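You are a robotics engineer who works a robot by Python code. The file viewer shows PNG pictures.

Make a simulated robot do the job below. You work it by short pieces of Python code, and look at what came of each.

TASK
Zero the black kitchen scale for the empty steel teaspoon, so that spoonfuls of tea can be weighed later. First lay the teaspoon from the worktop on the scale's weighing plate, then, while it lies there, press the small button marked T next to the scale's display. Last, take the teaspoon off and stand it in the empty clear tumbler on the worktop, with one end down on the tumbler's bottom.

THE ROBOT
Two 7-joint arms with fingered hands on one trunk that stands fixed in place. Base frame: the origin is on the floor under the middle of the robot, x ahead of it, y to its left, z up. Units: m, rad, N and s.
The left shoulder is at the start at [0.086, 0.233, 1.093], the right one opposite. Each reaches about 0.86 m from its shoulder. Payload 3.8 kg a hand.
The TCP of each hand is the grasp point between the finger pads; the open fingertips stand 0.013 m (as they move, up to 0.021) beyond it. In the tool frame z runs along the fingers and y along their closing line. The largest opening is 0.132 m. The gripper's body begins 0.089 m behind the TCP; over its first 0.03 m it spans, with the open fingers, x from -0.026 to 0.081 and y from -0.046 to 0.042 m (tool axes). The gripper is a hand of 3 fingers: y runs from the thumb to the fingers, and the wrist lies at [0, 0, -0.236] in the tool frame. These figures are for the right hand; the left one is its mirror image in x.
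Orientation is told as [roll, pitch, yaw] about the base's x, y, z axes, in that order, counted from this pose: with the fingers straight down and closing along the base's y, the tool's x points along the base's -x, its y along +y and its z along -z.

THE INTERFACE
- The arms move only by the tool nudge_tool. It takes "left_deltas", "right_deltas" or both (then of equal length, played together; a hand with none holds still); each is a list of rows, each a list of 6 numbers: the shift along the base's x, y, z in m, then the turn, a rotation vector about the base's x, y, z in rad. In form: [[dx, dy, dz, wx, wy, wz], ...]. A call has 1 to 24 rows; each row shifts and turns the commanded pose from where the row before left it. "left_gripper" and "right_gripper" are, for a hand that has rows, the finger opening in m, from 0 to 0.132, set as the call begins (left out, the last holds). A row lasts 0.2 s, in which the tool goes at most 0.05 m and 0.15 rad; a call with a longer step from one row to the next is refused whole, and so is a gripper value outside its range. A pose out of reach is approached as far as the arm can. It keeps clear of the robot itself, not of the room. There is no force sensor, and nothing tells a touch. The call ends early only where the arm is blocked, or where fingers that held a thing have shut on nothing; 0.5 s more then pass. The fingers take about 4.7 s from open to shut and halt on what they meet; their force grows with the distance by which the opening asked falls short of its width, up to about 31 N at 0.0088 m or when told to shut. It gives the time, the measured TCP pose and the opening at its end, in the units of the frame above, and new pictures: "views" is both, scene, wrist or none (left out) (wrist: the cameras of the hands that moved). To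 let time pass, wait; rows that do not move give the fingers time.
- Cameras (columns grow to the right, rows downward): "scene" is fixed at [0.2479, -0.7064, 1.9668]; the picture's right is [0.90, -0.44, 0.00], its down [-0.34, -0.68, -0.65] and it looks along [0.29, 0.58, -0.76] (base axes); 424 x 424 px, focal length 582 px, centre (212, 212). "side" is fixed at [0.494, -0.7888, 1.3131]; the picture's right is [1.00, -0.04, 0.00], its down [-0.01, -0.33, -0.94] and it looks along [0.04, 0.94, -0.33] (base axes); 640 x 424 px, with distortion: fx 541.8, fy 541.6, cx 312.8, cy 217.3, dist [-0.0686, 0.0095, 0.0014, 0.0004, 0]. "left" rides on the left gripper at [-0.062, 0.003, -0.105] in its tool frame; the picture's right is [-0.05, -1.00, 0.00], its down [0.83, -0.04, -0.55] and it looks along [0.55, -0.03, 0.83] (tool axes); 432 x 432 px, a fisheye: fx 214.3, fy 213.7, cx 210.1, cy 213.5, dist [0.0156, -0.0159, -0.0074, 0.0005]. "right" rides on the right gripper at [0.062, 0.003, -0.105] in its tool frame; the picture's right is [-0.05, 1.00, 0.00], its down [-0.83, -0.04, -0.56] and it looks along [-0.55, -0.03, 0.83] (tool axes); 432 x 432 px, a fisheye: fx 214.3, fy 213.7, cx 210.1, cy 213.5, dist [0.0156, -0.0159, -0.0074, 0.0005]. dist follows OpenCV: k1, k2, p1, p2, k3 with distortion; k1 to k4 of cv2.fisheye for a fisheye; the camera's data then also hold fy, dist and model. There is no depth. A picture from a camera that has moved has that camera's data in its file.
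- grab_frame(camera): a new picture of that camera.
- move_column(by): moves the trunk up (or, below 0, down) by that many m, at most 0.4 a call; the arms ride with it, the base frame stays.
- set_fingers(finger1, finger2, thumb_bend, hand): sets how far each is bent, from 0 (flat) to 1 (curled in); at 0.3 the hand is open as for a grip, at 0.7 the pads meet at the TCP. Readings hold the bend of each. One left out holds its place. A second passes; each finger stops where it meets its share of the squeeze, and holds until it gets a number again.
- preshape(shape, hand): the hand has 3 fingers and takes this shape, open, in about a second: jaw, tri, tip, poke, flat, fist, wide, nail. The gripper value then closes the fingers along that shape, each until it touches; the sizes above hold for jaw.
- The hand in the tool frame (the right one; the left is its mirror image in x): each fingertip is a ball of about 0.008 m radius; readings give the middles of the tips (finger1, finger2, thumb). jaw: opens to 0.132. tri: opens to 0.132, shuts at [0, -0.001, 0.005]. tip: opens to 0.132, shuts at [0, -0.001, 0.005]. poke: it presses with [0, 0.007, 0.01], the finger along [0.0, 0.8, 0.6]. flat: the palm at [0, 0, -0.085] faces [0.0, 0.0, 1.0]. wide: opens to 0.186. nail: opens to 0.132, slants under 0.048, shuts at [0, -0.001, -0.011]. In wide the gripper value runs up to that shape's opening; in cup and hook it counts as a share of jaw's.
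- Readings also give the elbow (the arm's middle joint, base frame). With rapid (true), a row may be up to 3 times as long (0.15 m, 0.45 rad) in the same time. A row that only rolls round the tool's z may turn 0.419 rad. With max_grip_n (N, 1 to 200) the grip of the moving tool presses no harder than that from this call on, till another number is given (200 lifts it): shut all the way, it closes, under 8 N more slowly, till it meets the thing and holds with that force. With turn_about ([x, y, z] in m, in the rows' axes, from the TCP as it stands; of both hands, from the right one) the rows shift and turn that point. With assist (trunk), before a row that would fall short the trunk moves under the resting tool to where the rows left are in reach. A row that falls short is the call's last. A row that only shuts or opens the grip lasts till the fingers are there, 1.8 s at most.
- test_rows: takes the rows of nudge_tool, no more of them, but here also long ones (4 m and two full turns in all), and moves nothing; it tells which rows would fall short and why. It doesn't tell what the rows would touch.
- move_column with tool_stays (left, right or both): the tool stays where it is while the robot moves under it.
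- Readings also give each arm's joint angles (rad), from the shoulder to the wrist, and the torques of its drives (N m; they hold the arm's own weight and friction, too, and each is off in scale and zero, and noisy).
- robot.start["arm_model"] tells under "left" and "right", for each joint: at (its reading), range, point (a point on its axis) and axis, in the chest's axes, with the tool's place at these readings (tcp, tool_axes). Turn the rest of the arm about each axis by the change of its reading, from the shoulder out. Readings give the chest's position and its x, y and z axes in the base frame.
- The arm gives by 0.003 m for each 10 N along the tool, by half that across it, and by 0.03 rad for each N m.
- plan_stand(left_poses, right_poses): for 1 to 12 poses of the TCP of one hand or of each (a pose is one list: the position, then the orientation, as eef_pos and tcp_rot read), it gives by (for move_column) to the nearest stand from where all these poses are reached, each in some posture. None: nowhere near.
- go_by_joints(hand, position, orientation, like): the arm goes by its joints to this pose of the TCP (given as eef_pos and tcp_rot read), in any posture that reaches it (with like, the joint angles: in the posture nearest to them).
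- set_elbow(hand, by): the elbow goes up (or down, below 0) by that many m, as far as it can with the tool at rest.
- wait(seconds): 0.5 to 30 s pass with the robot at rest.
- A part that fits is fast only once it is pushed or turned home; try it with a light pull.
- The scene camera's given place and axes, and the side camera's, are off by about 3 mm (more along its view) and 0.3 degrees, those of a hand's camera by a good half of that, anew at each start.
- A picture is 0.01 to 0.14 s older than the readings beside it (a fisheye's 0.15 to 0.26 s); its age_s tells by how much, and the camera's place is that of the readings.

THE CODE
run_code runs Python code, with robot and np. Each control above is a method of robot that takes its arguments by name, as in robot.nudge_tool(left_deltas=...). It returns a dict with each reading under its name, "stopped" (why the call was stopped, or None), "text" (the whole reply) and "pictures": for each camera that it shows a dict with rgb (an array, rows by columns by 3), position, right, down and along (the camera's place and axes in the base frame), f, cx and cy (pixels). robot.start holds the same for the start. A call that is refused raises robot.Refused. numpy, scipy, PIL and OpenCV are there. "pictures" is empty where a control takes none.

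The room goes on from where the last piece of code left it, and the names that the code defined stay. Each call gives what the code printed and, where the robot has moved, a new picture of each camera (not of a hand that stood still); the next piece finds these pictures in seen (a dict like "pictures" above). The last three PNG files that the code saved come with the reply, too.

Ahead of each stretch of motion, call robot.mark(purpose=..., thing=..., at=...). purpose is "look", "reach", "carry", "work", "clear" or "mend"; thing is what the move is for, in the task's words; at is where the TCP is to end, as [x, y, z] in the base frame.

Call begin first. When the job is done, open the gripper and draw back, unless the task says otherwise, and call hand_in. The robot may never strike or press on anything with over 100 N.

Request:
begin()

```text
The code runs in /workdir/runs/start0.
time_s: 0.0
left_eef_pos: [0.5241, 0.2063, 1.1005]
left_tcp_rot: [-0.002, -0.001, 0.0]
left_gripper_width: 0.132
left_shape: jaw
left_bend: [0.3, 0.3, 0.3]
left_fingertips: [[-0.0118, 0.0747, 0.0048], [0.0121, 0.0743, 0.0057], [0.0002, -0.0754, 0.004]]
left_joint angles: [2.213, 1.134, -1.086, 1.452, -1.285, 2.011, -0.654]
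left_joint torques: [12.97, 3.88, 4.97, -2.05, -0.04, -0.31, 0.29]
left_elbow: [0.3397, 0.3996, 1.2034]
right_eef_pos: [0.3622, -0.2484, 1.1236]
right_tcp_rot: [0.0, 0.001, -0.001]
right_gripper_width: 0.1319
right_shape: jaw
right_bend: [0.3, 0.3, 0.3]
right_fingertips: [[0.0114, 0.0747, 0.0051], [-0.0123, 0.0739, 0.0048], [0.0003, -0.0744, 0.0041]]
right_joint angles: [0.375, 2.443, 0.599, 1.876, -0.646, 1.628, 2.327]
right_joint torques: [7.7, 4.15, 3.31, -5.76, -0.04, -0.04, 0.03]
right_elbow: [0.1349, -0.4385, 1.3198]
trunk travel left (down, up): [-0.381, 0.1]
chest position: [0.0392, 0.0, 1.0821]
chest axes: [[0.898, 0.0, -0.4401], [0.0, 1.0, 0.0], [0.4401, 0.0, 0.898]]
at 0 s; pictures: scene, right, left, side
```

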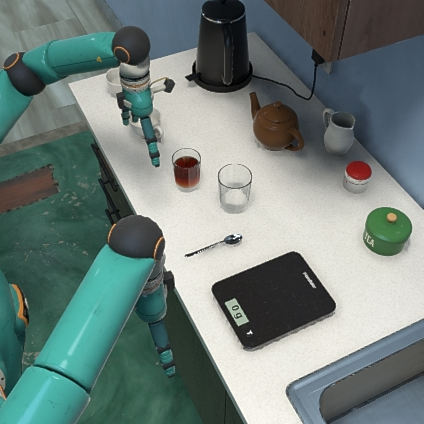

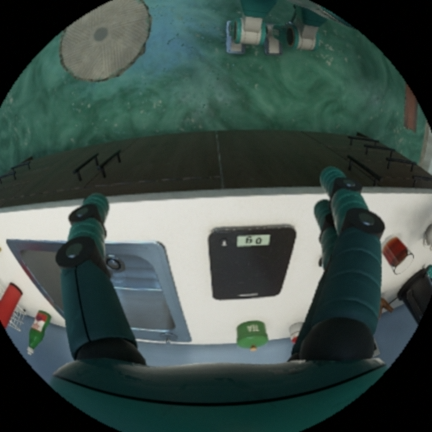

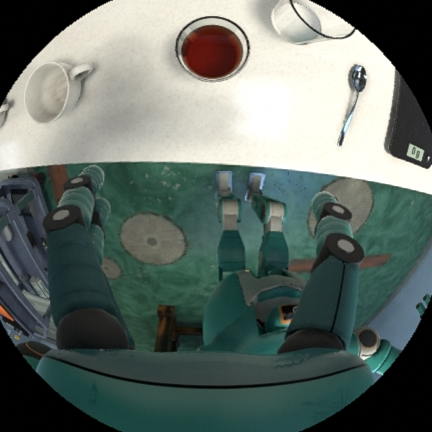

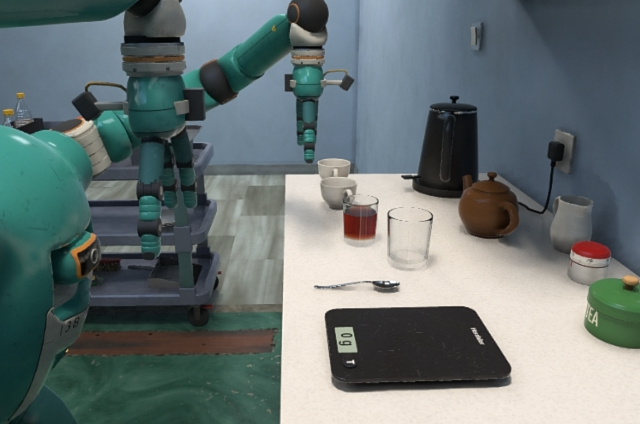

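```python
from PIL import Image
import cv2
S=robot.start
print(S.keys())
P=S['pictures']
for k,v in P.items():
    print(k,{a:(b if a!='rgb' else b.shape) for a,b in v.items()})
print(S['arm_model'])
def crop(p,box,s,name):
    im=Image.fromarray(p['rgb']).crop(box)
    im=im.resize((im.width*s,im.height*s),Image.BICUBIC); im.save(name)
crop(P['scene'],(160,140,350,360),5,'a.png')
crop(P['side'],(290,180,530,400),5,'b.png')
crop(P['left'],(260,0,432,180),5,'c.png')
```

```text
dict_keys(['stopped', 'text', 'time_s', 'left_eef_pos', 'left_tcp_rot', 'left_gripper_width', 'left_shape', 'left_bend', 'left_fingertips', 'left_joint angles', 'left_joint torques', 'left_elbow', 'right_eef_pos', 'right_tcp_rot', 'right_gripper_width', 'right_shape', 'right_bend', 'right_fingertips', 'right_joint angles', 'right_joint torques', 'right_elbow', 'trunk travel left (down, up)', 'chest position', 'chest axes', 'pictures', 'arm_model'])
scene {'position': array([ 0.2479, -0.7064,  1.9668]), 'right': array([ 0.8973, -0.4414,  0.    ]), 'down': array([-0.3363, -0.6837, -0.6476]), 'along': array([ 0.2858,  0.5811, -0.762 ]), 'f': 582.5, 'cx': 212.0, 'cy': 212.0, 'age_s': 0.05, 'rgb': (424, 424, 3)}
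right {'position': array([ 0.2999, -0.2463,  1.2278]), 'right': array([0.0511, 0.9987, 0.0012]), 'down': array([ 0.8312, -0.0432,  0.5544]), 'along': array([ 0.5537, -0.0274, -0.8323]), 'f': 214.3, 'cx': 210.1, 'cy': 213.5, 'fy': 213.7, 'dist': array([ 0.0156, -0.0159, -0.0074,  0.0005]), 'model': 'fisheye', 'age_s': 0.154, 'rgb': (432, 432, 3)}
left {'position': array([0.5879, 0.2089, 1.2058]), 'right': array([ 0.0515, -0.9986, -0.001 ]), 'down': array([-0.8313, -0.0434,  0.5541]), 'along': array([-0.5534, -0.0278, -0.8324]), 'f': 214.3, 'cx': 210.1, 'cy': 213.5, 'fy': 213.7, 'dist': array([ 0.0156, -0.0159, -0.0074,  0.0005]), 'model': 'fisheye', 'age_s': 0.249, 'rgb': (432, 432, 3)}
side {'position': array([ 0.494 , -0.7888,  1.3131]), 'right': array([ 0.9992, -0.0388,  0.    ]), 'down': array([-0.013 , -0.3344, -0.9423]), 'along': array([ 0.0365,  0.9416, -0.3346]), 'f': 541.8, 'cx': 312.8, 'cy': 217.3, 'fy': 541.6, 'dist': array([-0.0686,  0.0095,  0.0014,  0.0004,  0.    ]), 'model': 'radial', 'age_s': 0.05, 'rgb': (424, 640, 3)}
{'left': {'at': [2.21273, 1.13446, -1.08472, 1.45159, -1.28474, 2.00992, -0.65432], 'range': [[-1.15192, 2.96706], [-0.40143, 2.56563], [-2.56563, 2.56563], [0.03491, 2.51327], [-2.86234, 2.86234], [-2.00713, 2.00713], [-3.00197, 3.00197]], 'point': [[0.02, 0.1739, 0.0], [0.0363, 0.2333, 0.0312], [0.0884, 0.2902, 0.0895], [0.217, 0.3997, 0.242], [0.2612, 0.3514, 0.3173], [0.3234, 0.2061, 0.4436], [0.3477, 0.2061, 0.3943]], 'axis': [[0.0, -0.9553, -0.2955], [-0.5987, -0.2367, 0.7652], [-0.5379, -0.5891, -0.6031], [0.8066, -0.1516, -0.5713], [-0.3073, 0.7181, -0.6244], [0.712, 0.6089, 0.3498], [-0.4408, -0.0002, 0.8976]], 'slides': [False, False, False, False, False, False, False], 'tcp': [0.4276, 0.2062, 0.2315], 'tool_axes': [[-0.8976, -0.0004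, -0.4408], [-0.0004, 1.0, 0.0], [0.4408, 0.0002, -0.8976]]}, 'right': {'at': [0.37577, 2.44311, 0.5983, 1.87605, -0.6463, 1.62857, 2.32617], 'range': [[-1.15192, 2.96706], [-0.40143, 2.56563], [-2.56563, 2.56563], [0.03491, 2.51327], [-2.86234, 2.86234], [-2.00713, 2.00713], [-3.00197, 3.00197]], 'point': [[0.02, -0.1739, 0.0], [0.0275, -0.2425, 0.0014], [0.0083, -0.3058, 0.0719], [-0.019, -0.4383, 0.255], [0.0404, -0.387, 0.3165], [0.1673, -0.2486, 0.3919], [0.1916, -0.2486, 0.3425]], 'axis': [[0.0, -0.9553, 0.2955], [-0.9303, -0.1084, -0.3505], [-0.1987, -0.6542, 0.7298], [-0.7788, 0.5575, 0.2876], [0.6272, 0.6841, 0.3723], [-0.6152, 0.7283, -0.3018], [0.4406, 0.0002, -0.8977]], 'slides': [False, False, False, False, False, False, False], 'tcp': [0.2715, -0.2486, 0.1797], 'tool_axes': [[-0.8977, 0.0003, -0.4406], [0.0002, 1.0, 0.0003], [0.4406, 0.0002, -0.8977]]}}
at 0 s; pictures: a.png, b.png, c.png
```

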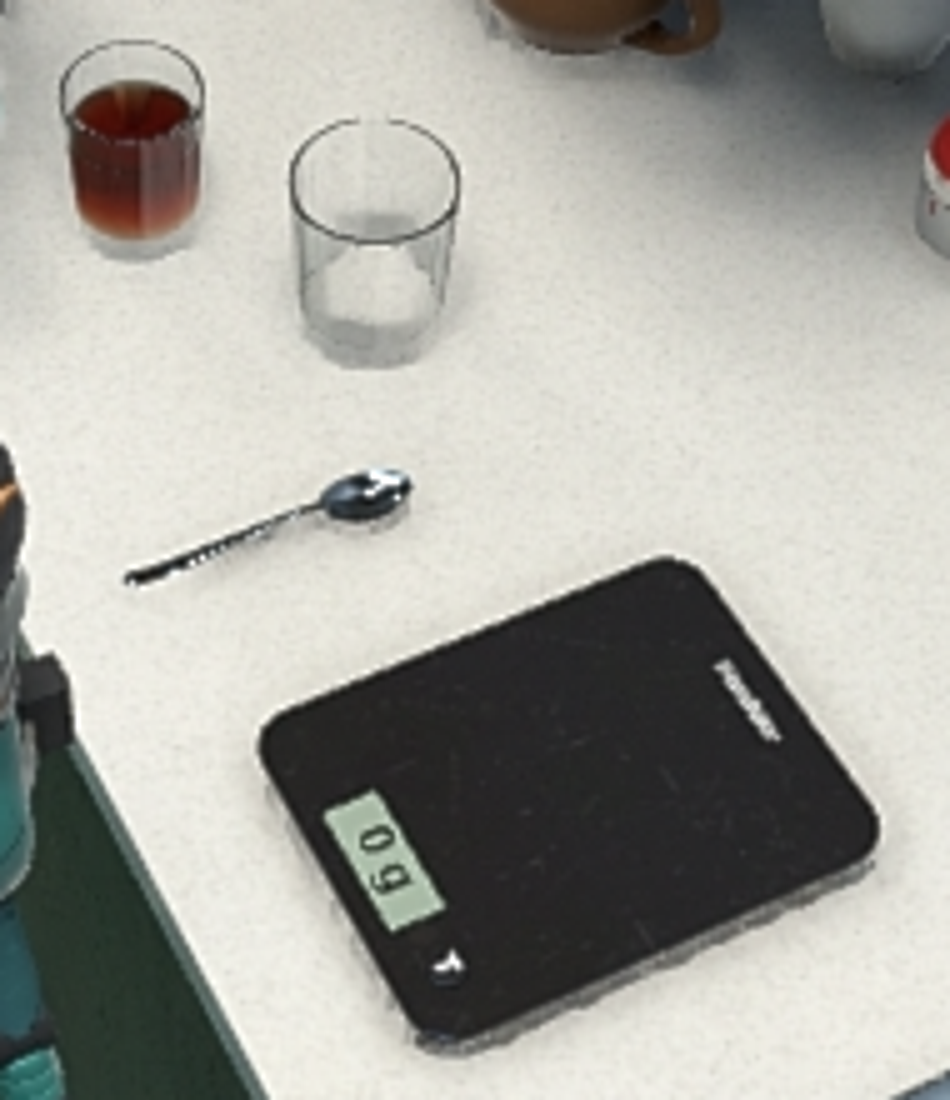

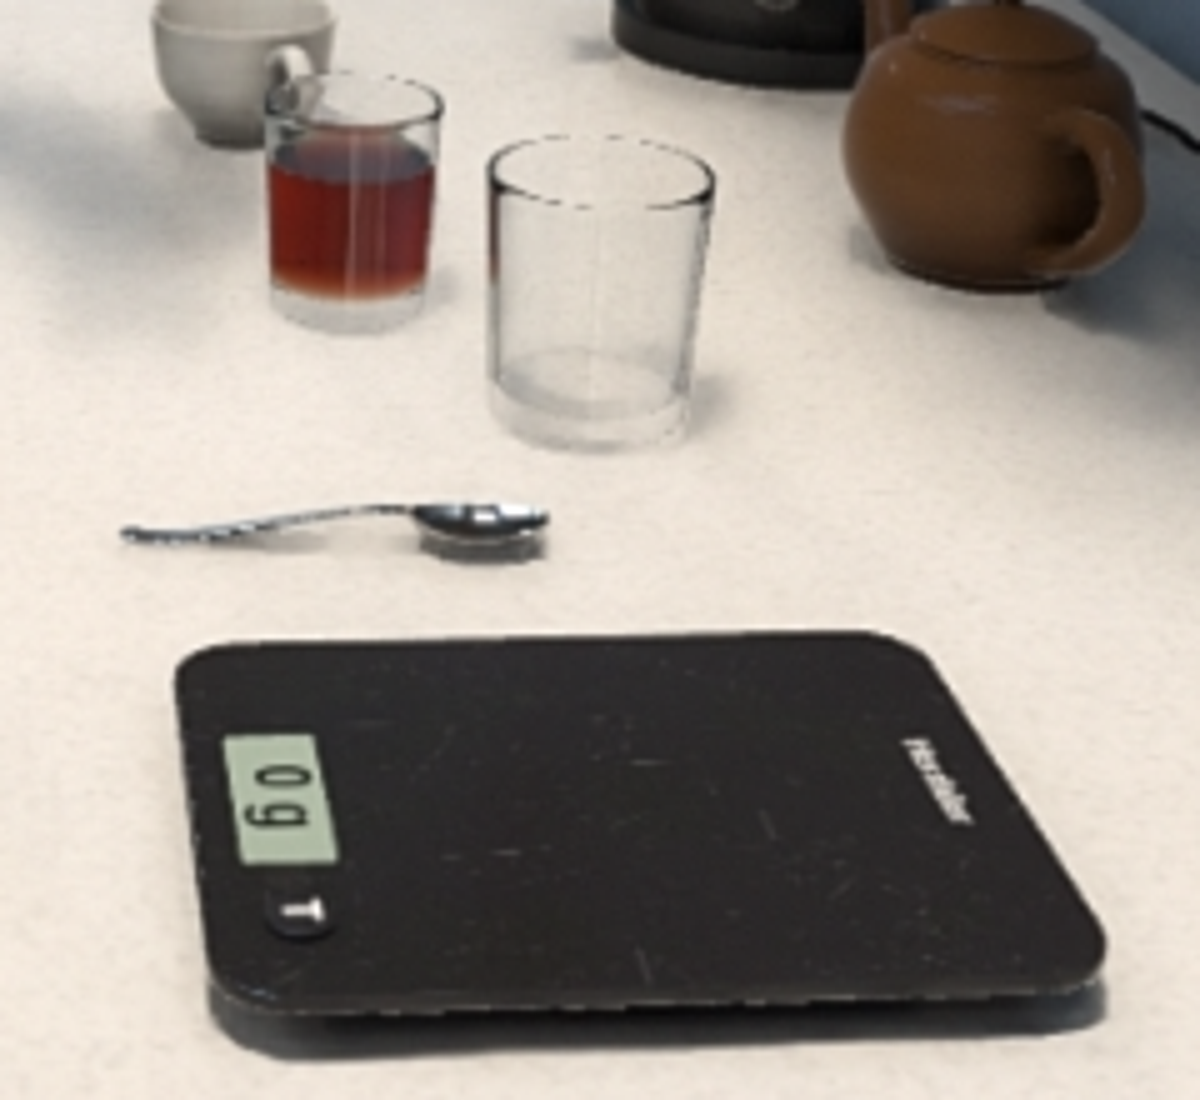

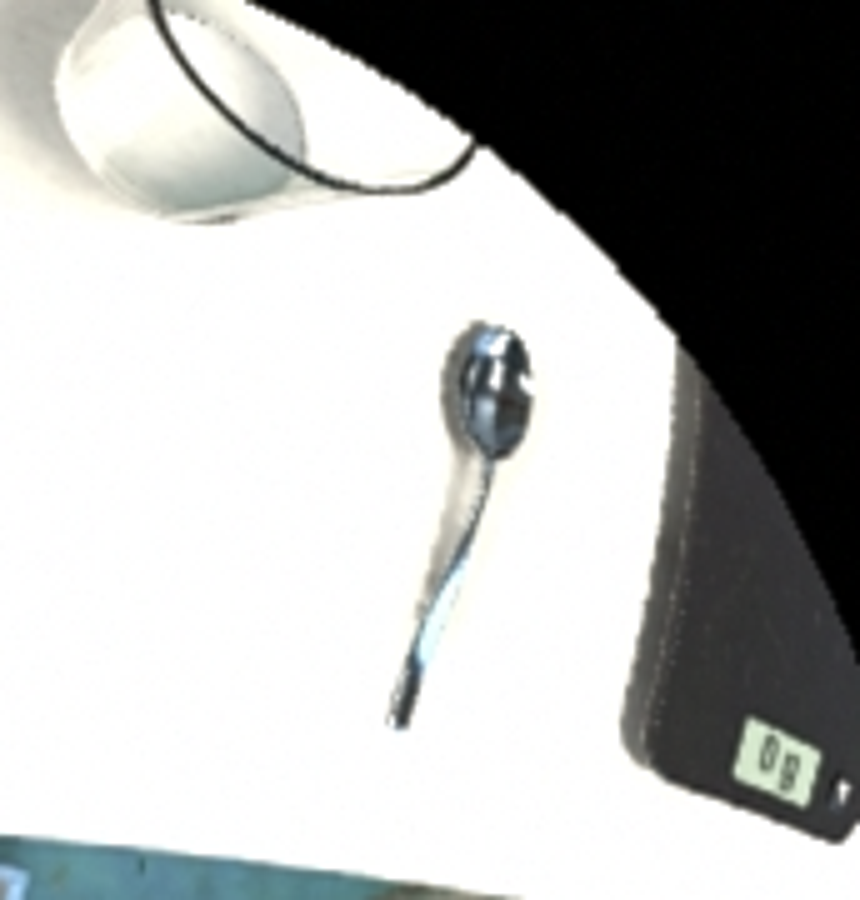

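```python
from scipy.spatial.transform import Rotation as Rot
from scipy.optimize import least_squares
def K(p): return np.array([[p['f'],0,p['cx']],[0,p.get('fy',p['f']),p['cy']],[0,0,1.]])
def Rc(p): return np.array([p['right'],p['down'],p['along']],float)
def ray(p,uv):
    uv=np.array(uv,float).reshape(1,1,2)
    m=p.get('model')
    if m=='fisheye': n=cv2.fisheye.undistortPoints(uv,K(p),np.array(p['dist'],float)).ravel()
    elif m=='radial': n=cv2.undistortPoints(uv,K(p),np.array(p['dist'],float)).ravel()
    else: n=(uv.ravel()-[p['cx'],p['cy']])/p['f']
    d=Rc(p).T@np.array([n[0],n[1],1]); return np.array(p['position'],float),d/np.linalg.norm(d)
def proj(p,X):
    X=np.atleast_2d(np.array(X,float)); c=(X-p['position'])@Rc(p).T
    m=p.get('model')
    if m=='fisheye':
        r=np.hypot(c[:,0],c[:,1]); th=np.arctan2(r,c[:,2]); k=p['dist']
        td=th*(1+k[0]*th**2+k[1]*th**4+k[2]*th**6+k[3]*th**8)
        o=np.c_[p['f']*td*c[:,0]/r+p['cx'],p['fy']*td*c[:,1]/r+p['cy']]
    elif m=='radial': o=cv2.projectPoints(c,np.zeros(3),np.zeros(3),K(p),np.array(p['dist'],float))[0].reshape(-1,2)
    else: o=c[:,:2]/c[:,2:]*p['f']+[p['cx'],p['cy']]
    return o
def tri(obs):
    A=np.zeros((3,3));b=np.zeros(3)
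    for p,uv in obs:
        o,d=ray(p,uv);M=np.eye(3)-np.outer(d,d);A+=M;b+=M@o
    X=np.linalg.solve(A,b)
    return X.round(4),[ (proj(p,X)[0]-uv).round(1).tolist() for p,uv in obs]
def onz(p,uv,z):
    o,d=ray(p,uv);return (o+d*(z-o[2])/d[2]).round(4)
a=lambda x,y:(P['scene'],(160+x/5,140+y/5))
b=lambda x,y:(P['side'],(290+x/5,180+y/5))
c=lambda x,y:(P['left'],(260+x/5,0+y/5))
print('handle end',tri([a(124,581),b(120,535),c(397,728)]))
print('bowl tip',tri([a(413,483),b(551,517),c(497,325)]))
print('neck',tri([a(322,503),b(413,512),c(491,460)]))
print('T',tri([a(448,964),b(303,910),c(843,793)]))
print('disp',tri([a(323,811),b(222,737),c(735,775)]))
print('disp',tri([a(374,790),b(313,734),c(750,717)]))
print('disp',tri([a(445,908),b(339,861),c(820,742)]))
print('disp',tri([a(393,932),b(243,864),c(808,806)]))
print('logo',tri([a(748,701),b(938,781)]))
print('rim',tri([a(375,180),b(602,171)]))
print('base',tri([a(372,312),b(590,410)]))
print('tea rim',tri([a(133,91),b(355,100)]))
r=robot.grab_frame(camera='side'); print(r.keys(), r['text'])
crop(P['right'],(190,200,320,320),8,'a.png')
```

```text
handle end (array([0.5296, 0.0056, 0.9124]), [[-0.4, 1.3], [1.7, -1.4], [-0.7, 0.5]])
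bowl tip (array([ 0.6683, -0.0041,  0.9188]), [[-1.1, 0.5], [1.2, -0.2], [0.2, -0.3]])
neck (array([ 0.6233, -0.0023,  0.9235]), [[-0.8, 1.6], [1.2, -1.8], [-0.5, -0.6]])
T (array([ 0.5628, -0.2345,  0.9324]), [[-0.1, 1.2], [1.3, -2.0], [-0.5, 0.1]])
disp (array([ 0.5504, -0.1494,  0.9301]), [[-0.2, 1.4], [1.7, -2.1], [-0.7, 0.2]])
disp (array([ 0.5743, -0.1493,  0.9301]), [[-0.1, 1.2], [1.1, -1.9], [-0.5, 0.0]])
disp (array([ 0.5759, -0.2091,  0.9282]), [[0.1, 0.7], [2.3, -1.3], [-0.7, 1.0]])
disp (array([ 0.5505, -0.211 ,  0.93  ]), [[-0.2, 1.1], [1.4, -1.8], [-0.4, 0.1]])
logo (array([ 0.7398, -0.1749,  0.924 ]), [[-0.8, 0.4], [1.3, -0.4]])
rim (array([0.7032, 0.1045, 1.    ]), [[-1.0, 0.6], [1.3, -0.5]])
base (array([0.7044, 0.1039, 0.908 ]), [[-0.9, 0.6], [1.3, -0.5]])
tea rim (array([0.6298, 0.2129, 0.9928]), [[-1.1, 0.8], [1.5, -0.6]])
dict_keys(['stopped', 'text', 'taken', 'pictures']) taken
at 0 s; pictures: a.png
```

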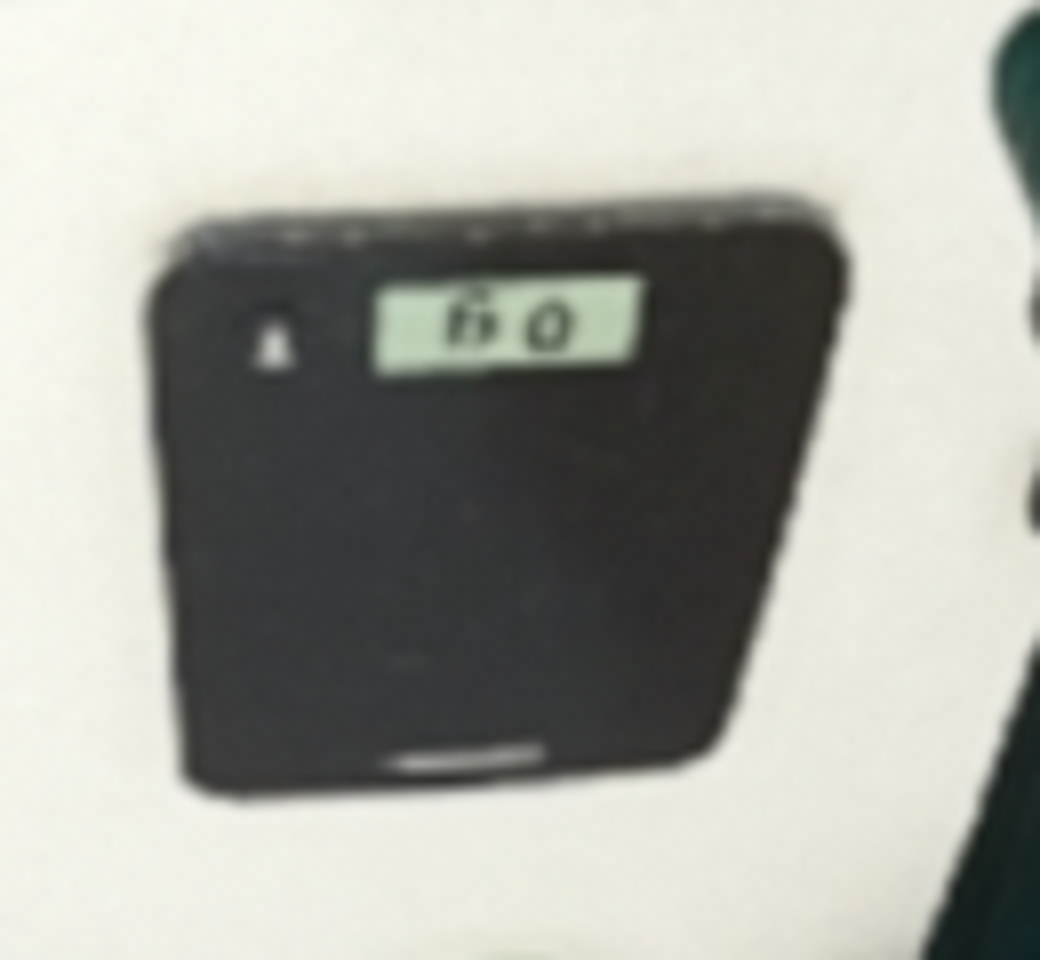

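```python
d=lambda x,y:(P['right'],(190+x/8,200+y/8))
pts={'hend':[a(124,581),b(120,535),c(397,728)],'tip':[a(413,483),b(551,517),c(497,325)],'neck':[a(322,503),b(413,512),c(491,460)],
'T':[a(448,964),b(303,910),c(843,793),d(273,345)],
'd1':[a(323,811),b(222,737),c(735,775),d(644,274)],'d2':[a(374,790),b(313,734),c(750,717),d(635,359)],'d3':[a(445,908),b(339,861),c(820,742),d(376,376)],'d4':[a(393,932),b(243,864),c(808,806),d(377,289)],
'logo':[a(748,701),b(938,781),d(465,759)],'rim':[a(375,180),b(602,171)],'base':[a(372,312),b(590,410)],'tea':[a(133,91),b(355,100)],
'corner':[(P['scene'],(68.5,82.5)),(P['side'],(286,174))]}
names=['scene','side','left','right']
def nm(p): return [k for k in names if P[k] is p][0]
def adj(p,e):
    q=dict(p);R=Rc(p); q['position']=np.array(p['position'])+R.T@e[:3]
    R2=Rot.from_rotvec(e[3:6]).as_matrix()@R
    q['right'],q['down'],q['along']=R2; return q
sig={'scene':[.003,.003,.005]+[.005]*3,'side':[.003,.003,.005]+[.005]*3,'left':[.0017,.0017,.0025]+[.003]*3,'right':[.0017,.0017,.0025]+[.003]*3}
keys=list(pts)
def res(x):
    E={n:x[6*i:6*i+6] for i,n in enumerate(names)}; C={n:adj(P[n],E[n]) for n in names}
    r=[E[n]/sig[n] for n in names]
    for j,k in enumerate(keys):
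        for p,uv in pts[k]: r.append((proj(C[nm(p)],x[24+3*j:27+3*j])[0]-uv)/0.4)
    return np.concatenate(r)
x0=np.r_[np.zeros(24),np.concatenate([tri(pts[k])[0] for k in keys])]
s=least_squares(res,x0,x_scale=0.003); cov=np.linalg.inv(s.jac.T@s.jac)
print(s.cost)
for j,k in enumerate(keys): print(k,s.x[24+3*j:27+3*j].round(4),np.sqrt(np.diag(cov))[24+3*j:27+3*j].round(4))
E={n:s.x[6*i:6*i+6] for i,n in enumerate(names)}; print({n:E[n].round(4) for n in E})
R0=np.diag([-1.,1,-1])
def Rtool(rpy): return Rot.from_euler('xyz',rpy).as_matrix()@R0
def ori(yaw,pitch=0): return Rot.from_euler('xyz',[0,np.radians(pitch),np.radians(yaw)])
def rows_from(ps,rs):
    return [list(map(float,np.r_[np.array(ps[i+1])-ps[i],(rs[i+1]*rs[i].inv()).as_rotvec()])) for i in range(len(ps)-1)]
ps=[np.array(S['right_eef_pos']),[.575,.002,.97],[.575,.002,.905],[.575,.002,.97],[.645,-.21,.98],[.645,-.21,.925],[.645,-.21,.98],[.563,-.235,.98],[.563,-.235,.94],[.563,-.235,.98],[.645,-.21,.925],[.645,-.21,1.0],[.66,-.05,1.1],[.71,.11,1.12],[.71,.11,1.01]]
rs=[ori(0),ori(-4,-10),ori(-4,-10),ori(-4,-10),ori(70,-10),ori(70,-10),ori(70,-10),ori(70),ori(70),ori(70),ori(70,-10),ori(70,-10),ori(150,20),ori(220,58),ori(220,58)]
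print(robot.test_rows(right_deltas=rows_from([np.array(p) for p in ps],rs))['text'])
crop(P['side'],(305,270,410,300),12,'a.png')
crop(P['scene'],(178,226,250,264),16,'b.png')
crop(P['left'],(325,58,380,152),12,'c.png')
```

```text
23.81229157110374
hend [0.5282 0.0052 0.9125] [0.0016 0.0016 0.0023]
tip [ 0.6668 -0.004   0.9197] [0.0018 0.0016 0.0023]
neck [ 0.6218 -0.003   0.9238] [0.0017 0.0016 0.0022]
T [ 0.5615 -0.2351  0.9332] [0.0016 0.0016 0.002 ]
d1 [ 0.5488 -0.1499  0.9303] [0.0016 0.0017 0.0021]
d2 [ 0.5732 -0.1497  0.9308] [0.0016 0.0017 0.0021]
d3 [ 0.5743 -0.2102  0.9297] [0.0016 0.0017 0.002 ]
d4 [ 0.5491 -0.2115  0.9306] [0.0016 0.0016 0.002 ]
logo [ 0.7366 -0.1785  0.9289] [0.002  0.0019 0.0023]
rim [0.7005 0.1016 1.0021] [0.0021 0.0028 0.0027]
base [0.7015 0.1004 0.911 ] [0.0021 0.0029 0.003 ]
tea [0.6272 0.2098 0.9945] [0.0021 0.0032 0.003 ]
corner [0.4772 0.7269 0.9101] [0.0029 0.0074 0.0052]
{'scene': array([ 0.0005,  0.0009, -0.0018,  0.0017,  0.0026,  0.0062]), 'side': array([ 0.0004, -0.0018,  0.0026, -0.0002, -0.0006,  0.0002]), 'left': array([-0.0007,  0.0012, -0.0005, -0.0002,  0.0027, -0.0028]), 'right': array([-0.0007, -0.    ,  0.0033, -0.0016,  0.0015,  0.0001])}
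right hand would fall short: row 1, 2, 3, 4, 5, 6, 7, 8, 9, 10, 11, 12, 13, 14 (row 1: joint 2 at its end (1 is at the shoulder); short by 0.227 m and 0.105 rad; another posture of the arm reaches the last pose; with assist the robot looks for a place from which the rows are in reach)
right fingertips at the last pose, as now bent (base frame): [[0.766, 0.06, 1.017], [0.756, 0.052, 0.996], [0.665, 0.169, 1.007]]
at 0 s; pictures: scene, side, a.png, b.png, c.png
```

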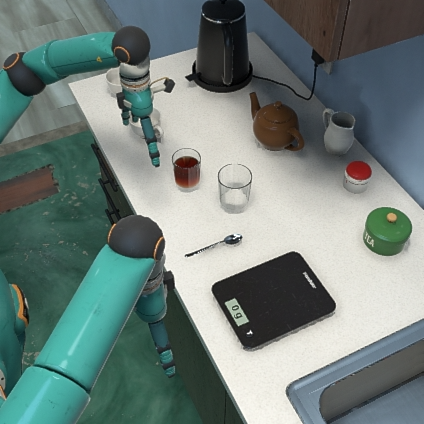

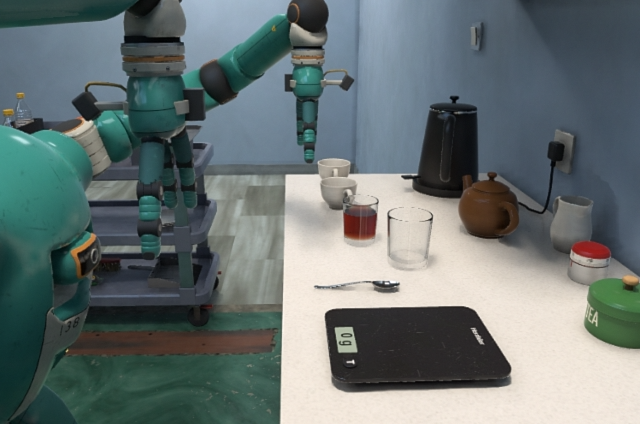

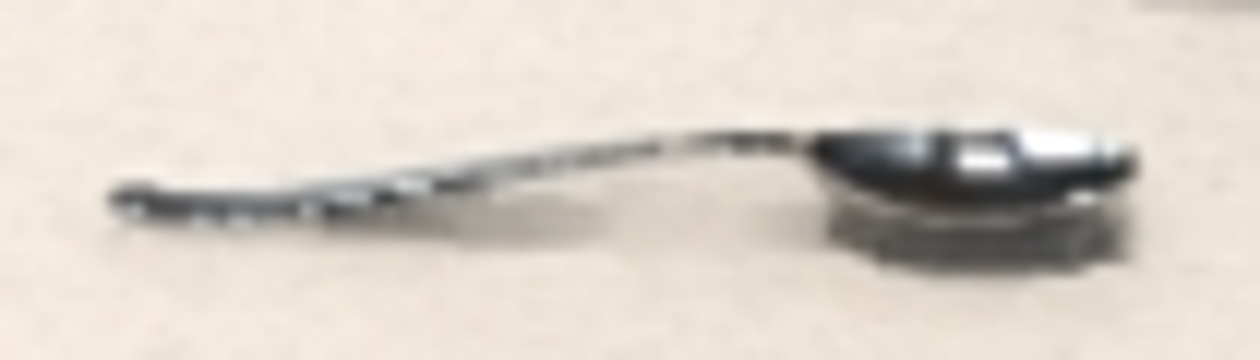

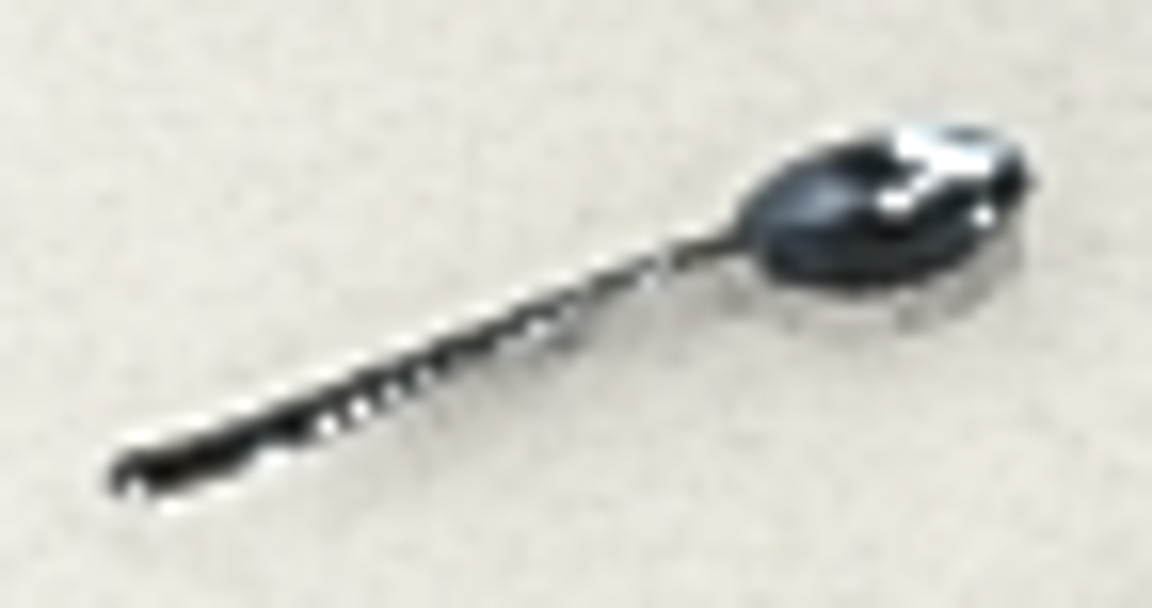

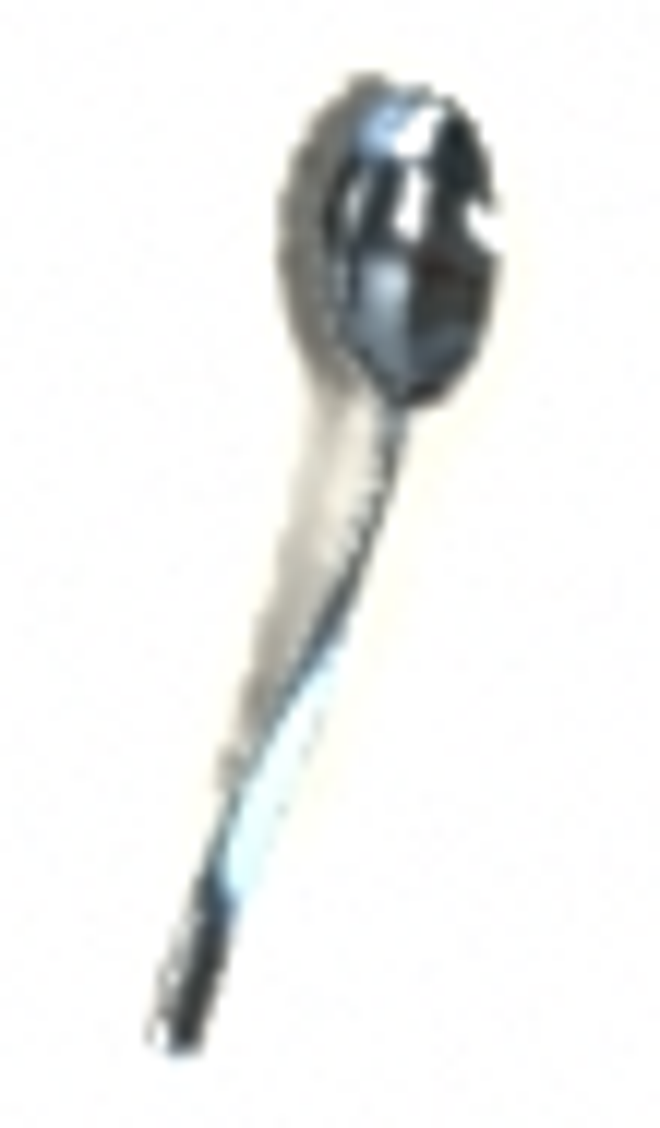

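```python
AM=S['arm_model']
def fk(h,q,st=S):
    m=AM[h]; R=np.eye(3); t=np.zeros(3); J=[]
    for i in range(7):
        p=np.array(m['point'][i]); ax=np.array(m['axis'][i]); J.append(R@p+t)
        Ri=Rot.from_rotvec(ax/np.linalg.norm(ax)*(q[i]-m['at'][i])).as_matrix()
        t=R@(p-Ri@p)+t; R=R@Ri
    C=np.array(st['chest axes']).T; cp=np.array(st['chest position'])
    return C@(R@m['tcp']+t)+cp, C@R@np.array(m['tool_axes']).T, np.array(J)@C.T+cp
print(fk('right',S['right_joint angles']))
def ik(h,p,r,q0,st=S,w=0.003):
    rg=np.array(AM[h]['range']); Rt=r.as_matrix()@R0; mid=rg.mean(1); half=(rg[:,1]-rg[:,0])/2
    def f(q):
        x,R,_=fk(h,q,st); return np.r_[x-p,0.2*Rot.from_matrix(R@Rt.T).as_rotvec(),w*((q-mid)/half)**3]
    s=least_squares(f,np.clip(q0,rg[:,0]+1e-3,rg[:,1]-1e-3),bounds=(rg[:,0],rg[:,1]),max_nfev=60)
    return s.x,np.linalg.norm(s.fun[:6])
q=np.array([2.2,1.13,-1.08,1.45,-1.28,2.0,2.0])
for p,r_ in list(zip(ps,rs))[1:]:
    q,e=ik('right',np.array(p),r_,q); print(p,q.round(2),round(e,4),fk('right',q)[2][3].round(2))
pose=lambda p,r:[float(v) for v in list(p)+list(r.as_euler('xyz'))]
print(robot.plan_stand(right_poses=[pose(p,r_) for p,r_ in list(zip(ps,rs))[2:14]])['text'])
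print(robot.plan_stand(left_poses=[pose([.575,0,.905],ori(-4,-8)),pose([.62,-.17,.925],ori(-4,-8)),pose([.71,.10,1.01],ori(170,55))])['text'])
```

```text
(array([ 0.36215522, -0.24837398,  1.12390996]), array([[-1.00004238e+00,  8.49171795e-04,  5.28961185e-04],
       [ 8.37900417e-04,  9.99999274e-01,  9.46316745e-04],
       [-5.28228294e-04,  9.28001358e-04, -1.00004226e+00]]), array([[ 0.05716   , -0.1739    ,  1.073298  ],
       [ 0.06449562, -0.2425017 ,  1.07125592],
       [ 0.07832111, -0.3058053 ,  1.14300397],
       [ 0.13447954, -0.43830737,  1.31941183],
       [ 0.21488039, -0.38698925,  1.3484829 ],
       [ 0.36198517, -0.24855043,  1.36032392],
       [ 0.36206276, -0.24850932,  1.3052683 ]]))
[0.575, 0.002, 0.97] [ 2.39  0.68 -1.64  1.36 -1.28  1.4   2.79] 0.0 [ 0.38 -0.25  1.22]
[0.575, 0.002, 0.905] [ 2.27  0.66 -1.64  1.42 -1.4   1.33  2.86] 0.0001 [ 0.4  -0.26  1.18]
[0.575, 0.002, 0.97] [ 2.39  0.68 -1.64  1.36 -1.28  1.4   2.79] 0.0 [ 0.38 -0.25  1.22]
[0.645, -0.21, 0.98] [ 2.19  1.04 -1.52  1.11 -1.18  1.51  0.89] 0.0 [ 0.36 -0.38  1.18]
[0.645, -0.21, 0.925] [ 2.08  1.05 -1.49  1.17 -1.24  1.42  0.91] 0.0 [ 0.37 -0.39  1.15]
[0.645, -0.21, 0.98] [ 2.19  1.04 -1.52  1.11 -1.18  1.51  0.89] 0.0 [ 0.36 -0.38  1.18]
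[0.563, -0.235, 0.98] [ 2.25  1.22 -1.57  1.51 -1.23  1.59  1.11] 0.0 [ 0.33 -0.42  1.2 ]
[0.563, -0.235, 0.94] [ 2.17  1.22 -1.56  1.55 -1.28  1.52  1.13] 0.0 [ 0.33 -0.42  1.18]
[0.563, -0.235, 0.98] [ 2.25  1.22 -1.57  1.51 -1.23  1.59  1.11] 0.0 [ 0.33 -0.42  1.2 ]
[0.645, -0.21, 0.925] [ 2.08  1.05 -1.49  1.17 -1.24  1.42  0.91] 0.0 [ 0.37 -0.39  1.15]
[0.645, -0.21, 1.0] [ 2.23  1.03 -1.53  1.08 -1.16  1.55  0.88] 0.0 [ 0.36 -0.37  1.19]
[0.66, -0.05, 1.1] [ 2.51  0.53 -1.62  0.78 -1.4   1.67 -0.31] 0.0 [ 0.37 -0.2   1.25]
[0.71, 0.11, 1.12] [ 2.18  0.66 -1.18  1.24 -1.86  0.89 -1.06] 0.0 [ 0.4  -0.26  1.17]
[0.71, 0.11, 1.01] [ 2.04  0.67 -1.3   1.36 -2.06  0.73 -0.87] 0.0 [ 0.41 -0.28  1.12]
by: None
by: None
at 0 s; pictures: scene, side
```

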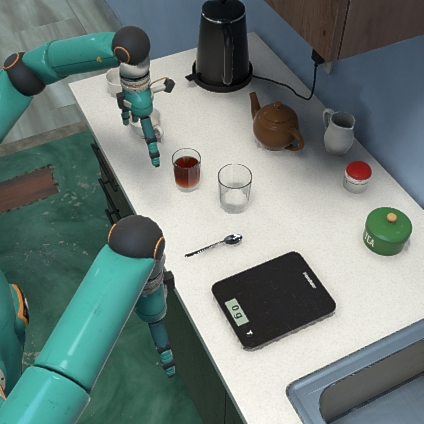

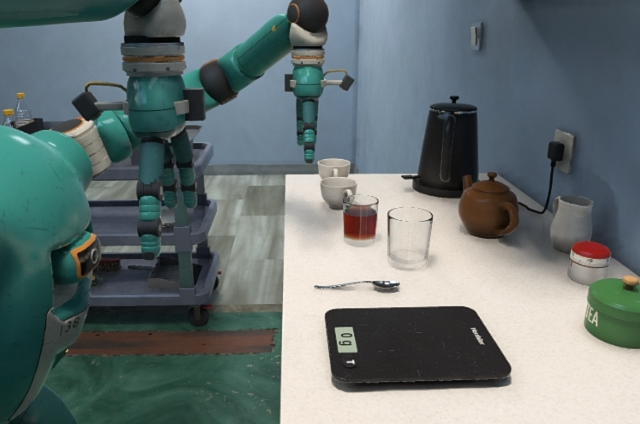

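```python
for p,r_ in list(zip(ps,rs)):
    print(np.round(pose(p,r_),2),robot.plan_stand(right_poses=[pose(p,r_)])['text'])
for p,r_ in [([.575,0,.905],ori(-4,-8)),([.62,-.17,.925],ori(-4,-8)),([.60,-.14,.925],ori(-30,-10)),([.71,.10,1.01],ori(170,55)),([.71,.10,1.01],ori(-170,55)),([.562,-.235,.945],ori(-40,-15))]:
    print(np.round(pose(p,r_),2),robot.plan_stand(left_poses=[pose(p,r_)])['text'])
```

```text
[ 0.36 -0.25  1.12  0.    0.    0.  ] by: 0.0
[ 0.57  0.    0.97  0.   -0.17 -0.07] by: 0.0
[ 0.57  0.    0.9   0.   -0.17 -0.07] by: 0.0
[ 0.57  0.    0.97  0.   -0.17 -0.07] by: 0.0
[ 0.64 -0.21  0.98  0.   -0.17  1.22] by: 0.0
[ 0.64 -0.21  0.92  0.   -0.17  1.22] by: 0.0
[ 0.64 -0.21  0.98  0.   -0.17  1.22] by: 0.0
[ 0.56 -0.24  0.98  0.    0.    1.22] by: 0.0
[ 0.56 -0.24  0.94  0.    0.    1.22] by: 0.0
[ 0.56 -0.24  0.98  0.    0.    1.22] by: 0.0
[ 0.64 -0.21  0.92  0.   -0.17  1.22] by: 0.0
[ 0.64 -0.21  1.    0.   -0.17  1.22] by: 0.0
[ 0.66 -0.05  1.1   0.    0.35  2.62] by: None
[ 0.71  0.11  1.12  0.    1.01 -2.44] by: 0.0
[ 0.71  0.11  1.01  0.    1.01 -2.44] by: 0.0
[ 0.57  0.    0.9   0.   -0.14 -0.07] by: 0.0
[ 0.62 -0.17  0.92  0.   -0.14 -0.07] by: None
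[ 0.6  -0.14  0.92  0.   -0.17 -0.52] by: None
[0.71 0.1  1.01 0.   0.96 2.97] by: 0.0
[ 0.71  0.1   1.01  0.    0.96 -2.97] by: 0.0
[ 0.56 -0.24  0.94  0.   -0.26 -0.7 ] by: None
at 0 s; pictures: scene, side
```

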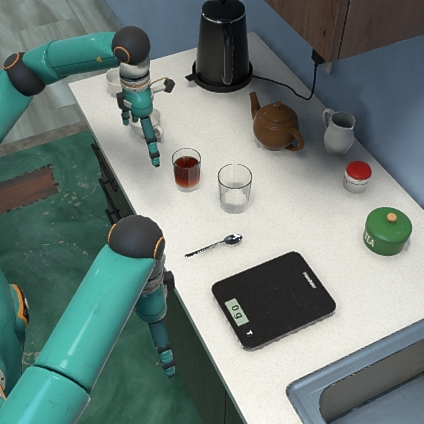

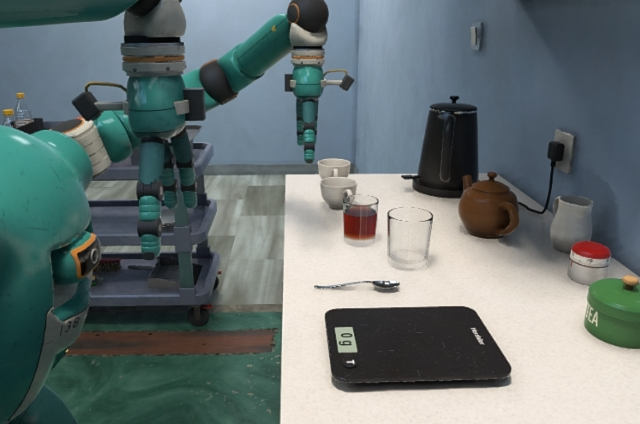

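```python
qs=np.array(S['right_joint angles'])
for tgt in ([.555,-.01,1.01],[.53,-.05,1.03]):
  for q0 in ([2.2,.9,-1.4,1.45,-1.28,1.5,2.7],):
    q,e=ik('right',np.array(tgt),ori(-4,-8),np.array(q0),w=0.0001); print(q.round(2),e)
    for t in np.linspace(0,1,11):
        x,R,J=fk('right',qs+(q-qs)*t); print(round(t,1),x.round(3),np.degrees(Rot.from_matrix(R@R0).as_euler('xyz')).round(0),J[3].round(2))
C={n:adj(P[n],E[n]) for n in names}
# spoon profile
he=np.array([.5282,.0052]);tp=np.array([.6668,-.0055]);u=(tp-he)/np.linalg.norm(tp-he);n=np.array([-u[1],u[0],0])
def onpl(p,uv):
    o,d_=ray(p,uv);t=(np.r_[he,0]-o)@n/(d_@n);X=o+t*d_;return round((X[:2]-he)@u,4),round(X[2],4)
for x,y in [(110,200),(200,207),(280,205),(350,197),(420,186),(500,172),(580,158),(650,147),(740,141),(810,145),(1138,160)]: print(onpl(C['side'],(305+x/12,270+y/12)))
```

```text
[ 2.4   0.73 -1.54  1.4  -1.27  1.53  2.8 ] 3.195247229819838e-07
0.0 [ 0.362 -0.248  1.124] [ 0. -0. -0.] [ 0.13 -0.44  1.32]
0.1 [ 0.384 -0.299  1.134] [ 10.  -4. -11.] [ 0.11 -0.48  1.28]
0.2 [ 0.406 -0.336  1.125] [ 19.  -3. -19.] [ 0.11 -0.52  1.24]
0.3 [ 0.433 -0.35   1.102] [ 27.   0. -23.] [ 0.13 -0.54  1.19]
0.4 [ 0.465 -0.336  1.072] [ 32.   5. -24.] [ 0.17 -0.54  1.15]
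0.5 [ 0.497 -0.296  1.045] [ 34.   9. -21.] [ 0.22 -0.53  1.12]
0.6 [ 0.524 -0.237  1.024] [ 33.  11. -18.] [ 0.27 -0.5   1.11]
0.7 [ 0.54  -0.168  1.01 ] [ 28.  11. -14.] [ 0.32 -0.45  1.12]
0.8 [ 0.546 -0.102  1.003] [ 21.   8. -10.] [ 0.36 -0.4   1.15]
0.9 [ 0.549 -0.048  1.001] [11.  2. -7.] [ 0.38 -0.33  1.18]
1.0 [ 0.555 -0.01   1.01 ] [ 0. -8. -4.] [ 0.38 -0.27  1.23]
[ 2.38  0.88 -1.44  1.56 -1.28  1.6   2.84] 4.4986139699645487e-07
0.0 [ 0.362 -0.248  1.124] [ 0. -0. -0.] [ 0.13 -0.44  1.32]
0.1 [ 0.379 -0.297  1.133] [  8.  -4. -10.] [ 0.11 -0.48  1.29]
0.2 [ 0.396 -0.332  1.126] [ 16.  -4. -17.] [ 0.11 -0.51  1.24]
0.3 [ 0.418 -0.346  1.106] [ 23.  -1. -22.] [ 0.13 -0.53  1.2 ]
0.4 [ 0.445 -0.337  1.08 ] [ 28.   2. -23.] [ 0.16 -0.54  1.16]
0.5 [ 0.472 -0.306  1.057] [ 30.   6. -21.] [ 0.2  -0.53  1.13]
0.6 [ 0.497 -0.256  1.039] [ 29.   8. -18.] [ 0.25 -0.51  1.12]
0.7 [ 0.513 -0.197  1.028] [ 25.   8. -14.] [ 0.3  -0.48  1.13]
0.8 [ 0.522 -0.139  1.023] [ 19.   5. -10.] [ 0.34 -0.43  1.15]
0.9 [ 0.526 -0.088  1.023] [10.  0. -7.] [ 0.36 -0.37  1.19]
1.0 [ 0.53 -0.05  1.03] [ 0. -8. -4.] [ 0.37 -0.32  1.23]
(np.float64(-0.0002), np.float64(0.9133))
(np.float64(0.012), np.float64(0.9124))
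(np.float64(0.0228), np.float64(0.913))
(np.float64(0.0322), np.float64(0.9143))
(np.float64(0.0417), np.float64(0.9162))
(np.float64(0.0524), np.float64(0.9185))
(np.float64(0.0631), np.float64(0.9208))
(np.float64(0.0725), np.float64(0.9226))
(np.float64(0.0846), np.float64(0.9237))
(np.float64(0.094), np.float64(0.9233))
(np.float64(0.1381), np.float64(0.9218))
at 0 s; pictures: none, as the robot has not moved
```

```python
def show(r,h='right'):
    print(r['stopped'],r['time_s'])
    for k in ['eef_pos','tcp_rot','gripper_width','bend','fingertips','joint angles','joint torques']: print(' ',k,r[h+'_'+k])
    print('  chest',r['chest position'])
robot.mark(purpose='reach',thing='teaspoon',at=[0.578,0.001,0.91])
r=robot.preshape(shape='nail',hand='right'); show(r)
r=robot.go_by_joints(hand='right',position=[.555,-.01,1.01],orientation=[0,-0.14,-0.075],like=[2.4,.73,-1.54,1.4,-1.27,1.53,2.8]); show(r); print(r['text'])
```

```text
None 0.9
  eef_pos [0.3622, -0.2484, 1.1236]
  tcp_rot [0.0, 0.001, -0.001]
  gripper_width 0.1319
  bend [0.3, 0.3, 0.3]
  fingertips [[0.0114, 0.0747, 0.0051], [-0.0123, 0.0739, 0.0048], [0.0003, -0.0744, 0.0041]]
  joint angles [0.375, 2.443, 0.599, 1.876, -0.646, 1.628, 2.327]
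  joint torques [7.65, 4.17, 3.31, -5.75, -0.06, -0.03, 0.02]
  chest [0.0392, 0.0, 1.0821]
None 6.0
  eef_pos [0.5564, -0.0114, 1.0093]
  tcp_rot [0.001, -0.137, -0.074]
  gripper_width 0.1319
  bend [0.3, 0.3, 0.3]
  fingertips [[0.0114, 0.0747, 0.0051], [-0.0123, 0.0739, 0.0048], [0.0003, -0.0744, 0.0041]]
  joint angles [2.389, 0.733, -1.518, 1.389, -1.274, 1.541, 2.803]
  joint torques [20.81, 2.73, 4.94, -3.61, -0.23, -0.04, -0.02]
  chest [0.0382, 0.0012, 1.0812]
time_s: 6.0
left_eef_pos: [0.5241, 0.2062, 1.1004]
left_tcp_rot: [-0.002, -0.001, 0.0]
left_gripper_width: 0.132
left_shape: jaw
left_bend: [0.3, 0.3, 0.3]
left_fingertips: [[-0.0118, 0.0747, 0.0048], [0.0121, 0.0743, 0.0057], [0.0002, -0.0754, 0.004]]
left_joint angles: [2.215, 1.136, -1.094, 1.454, -1.281, 2.004, -0.656]
left_joint torques: [12.96, 4.6, 4.99, -2.25, -0.05, -0.3, 0.3]
left_elbow: [0.3392, 0.3993, 1.2052]
right_eef_pos: [0.5564, -0.0114, 1.0093]
right_tcp_rot: [0.001, -0.137, -0.074]
right_gripper_width: 0.1319
right_shape: nail
right_bend: [0.3, 0.3, 0.3]
right_fingertips: [[0.0114, 0.0747, 0.0051], [-0.0123, 0.0739, 0.0048], [0.0003, -0.0744, 0.0041]]
right_joint angles: [2.389, 0.733, -1.518, 1.389, -1.274, 1.541, 2.803]
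right_joint torques: [20.81, 2.73, 4.94, -3.61, -0.23, -0.04, -0.02]
right_elbow: [0.3802, -0.2716, 1.2274]
trunk travel left (down, up): [-0.381, 0.1]
chest position: [0.0382, 0.0012, 1.0812]
chest axes: [[0.8987, 0.0001, -0.4386], [0.0, 1.0, 0.0001], [0.4386, -0.0001, 0.8987]]
at 6 s; pictures: scene, right, side
```

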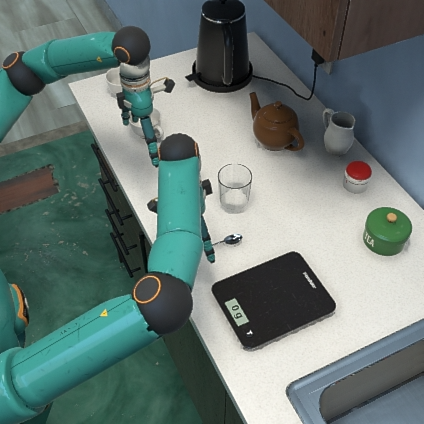

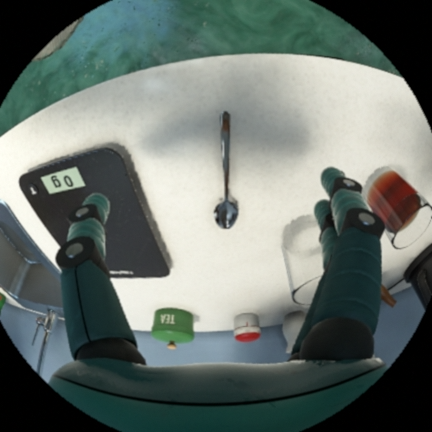

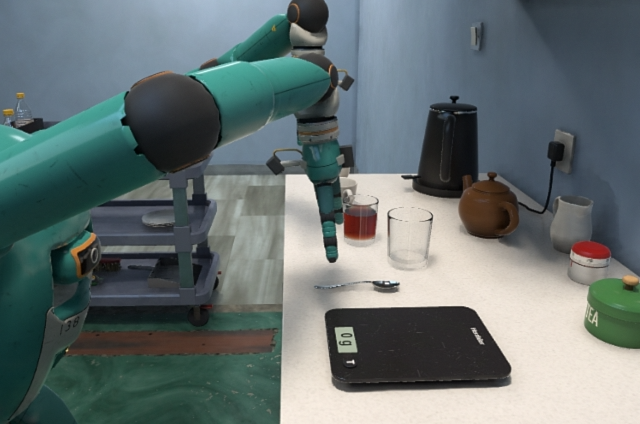

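```python
V1={k:seen[k] for k in seen}
V1['right']=robot.grab_frame(camera='right')['pictures']['right']
crop(V1['right'],(195,100,260,240),8,'a.png')
crop(V1['right'],(10,130,190,290),6,'b.png')
crop(V1['side'],(300,210,410,300),10,'c.png')
for k in ['hend','tip','neck','T','d1','d2','d3','d4']:
    j=keys.index(k);print(k,proj(adj(V1['right'],E['right']),s.x[24+3*j:27+3*j]))
```

```text
hend [[225.05035317 107.44105589]]
tip [[228.11409897 226.23644067]]
neck [[226.20554753 199.0043484 ]]
T [[ 30.43499112 189.06852414]]
d1 [[ 74.38779657 164.28468194]]
d2 [[ 83.59137819 183.71131915]]
d3 [[ 48.29770612 192.35451216]]
d4 [[ 37.87607807 175.9315185 ]]
at 6 s; pictures: a.png, b.png, c.png
```

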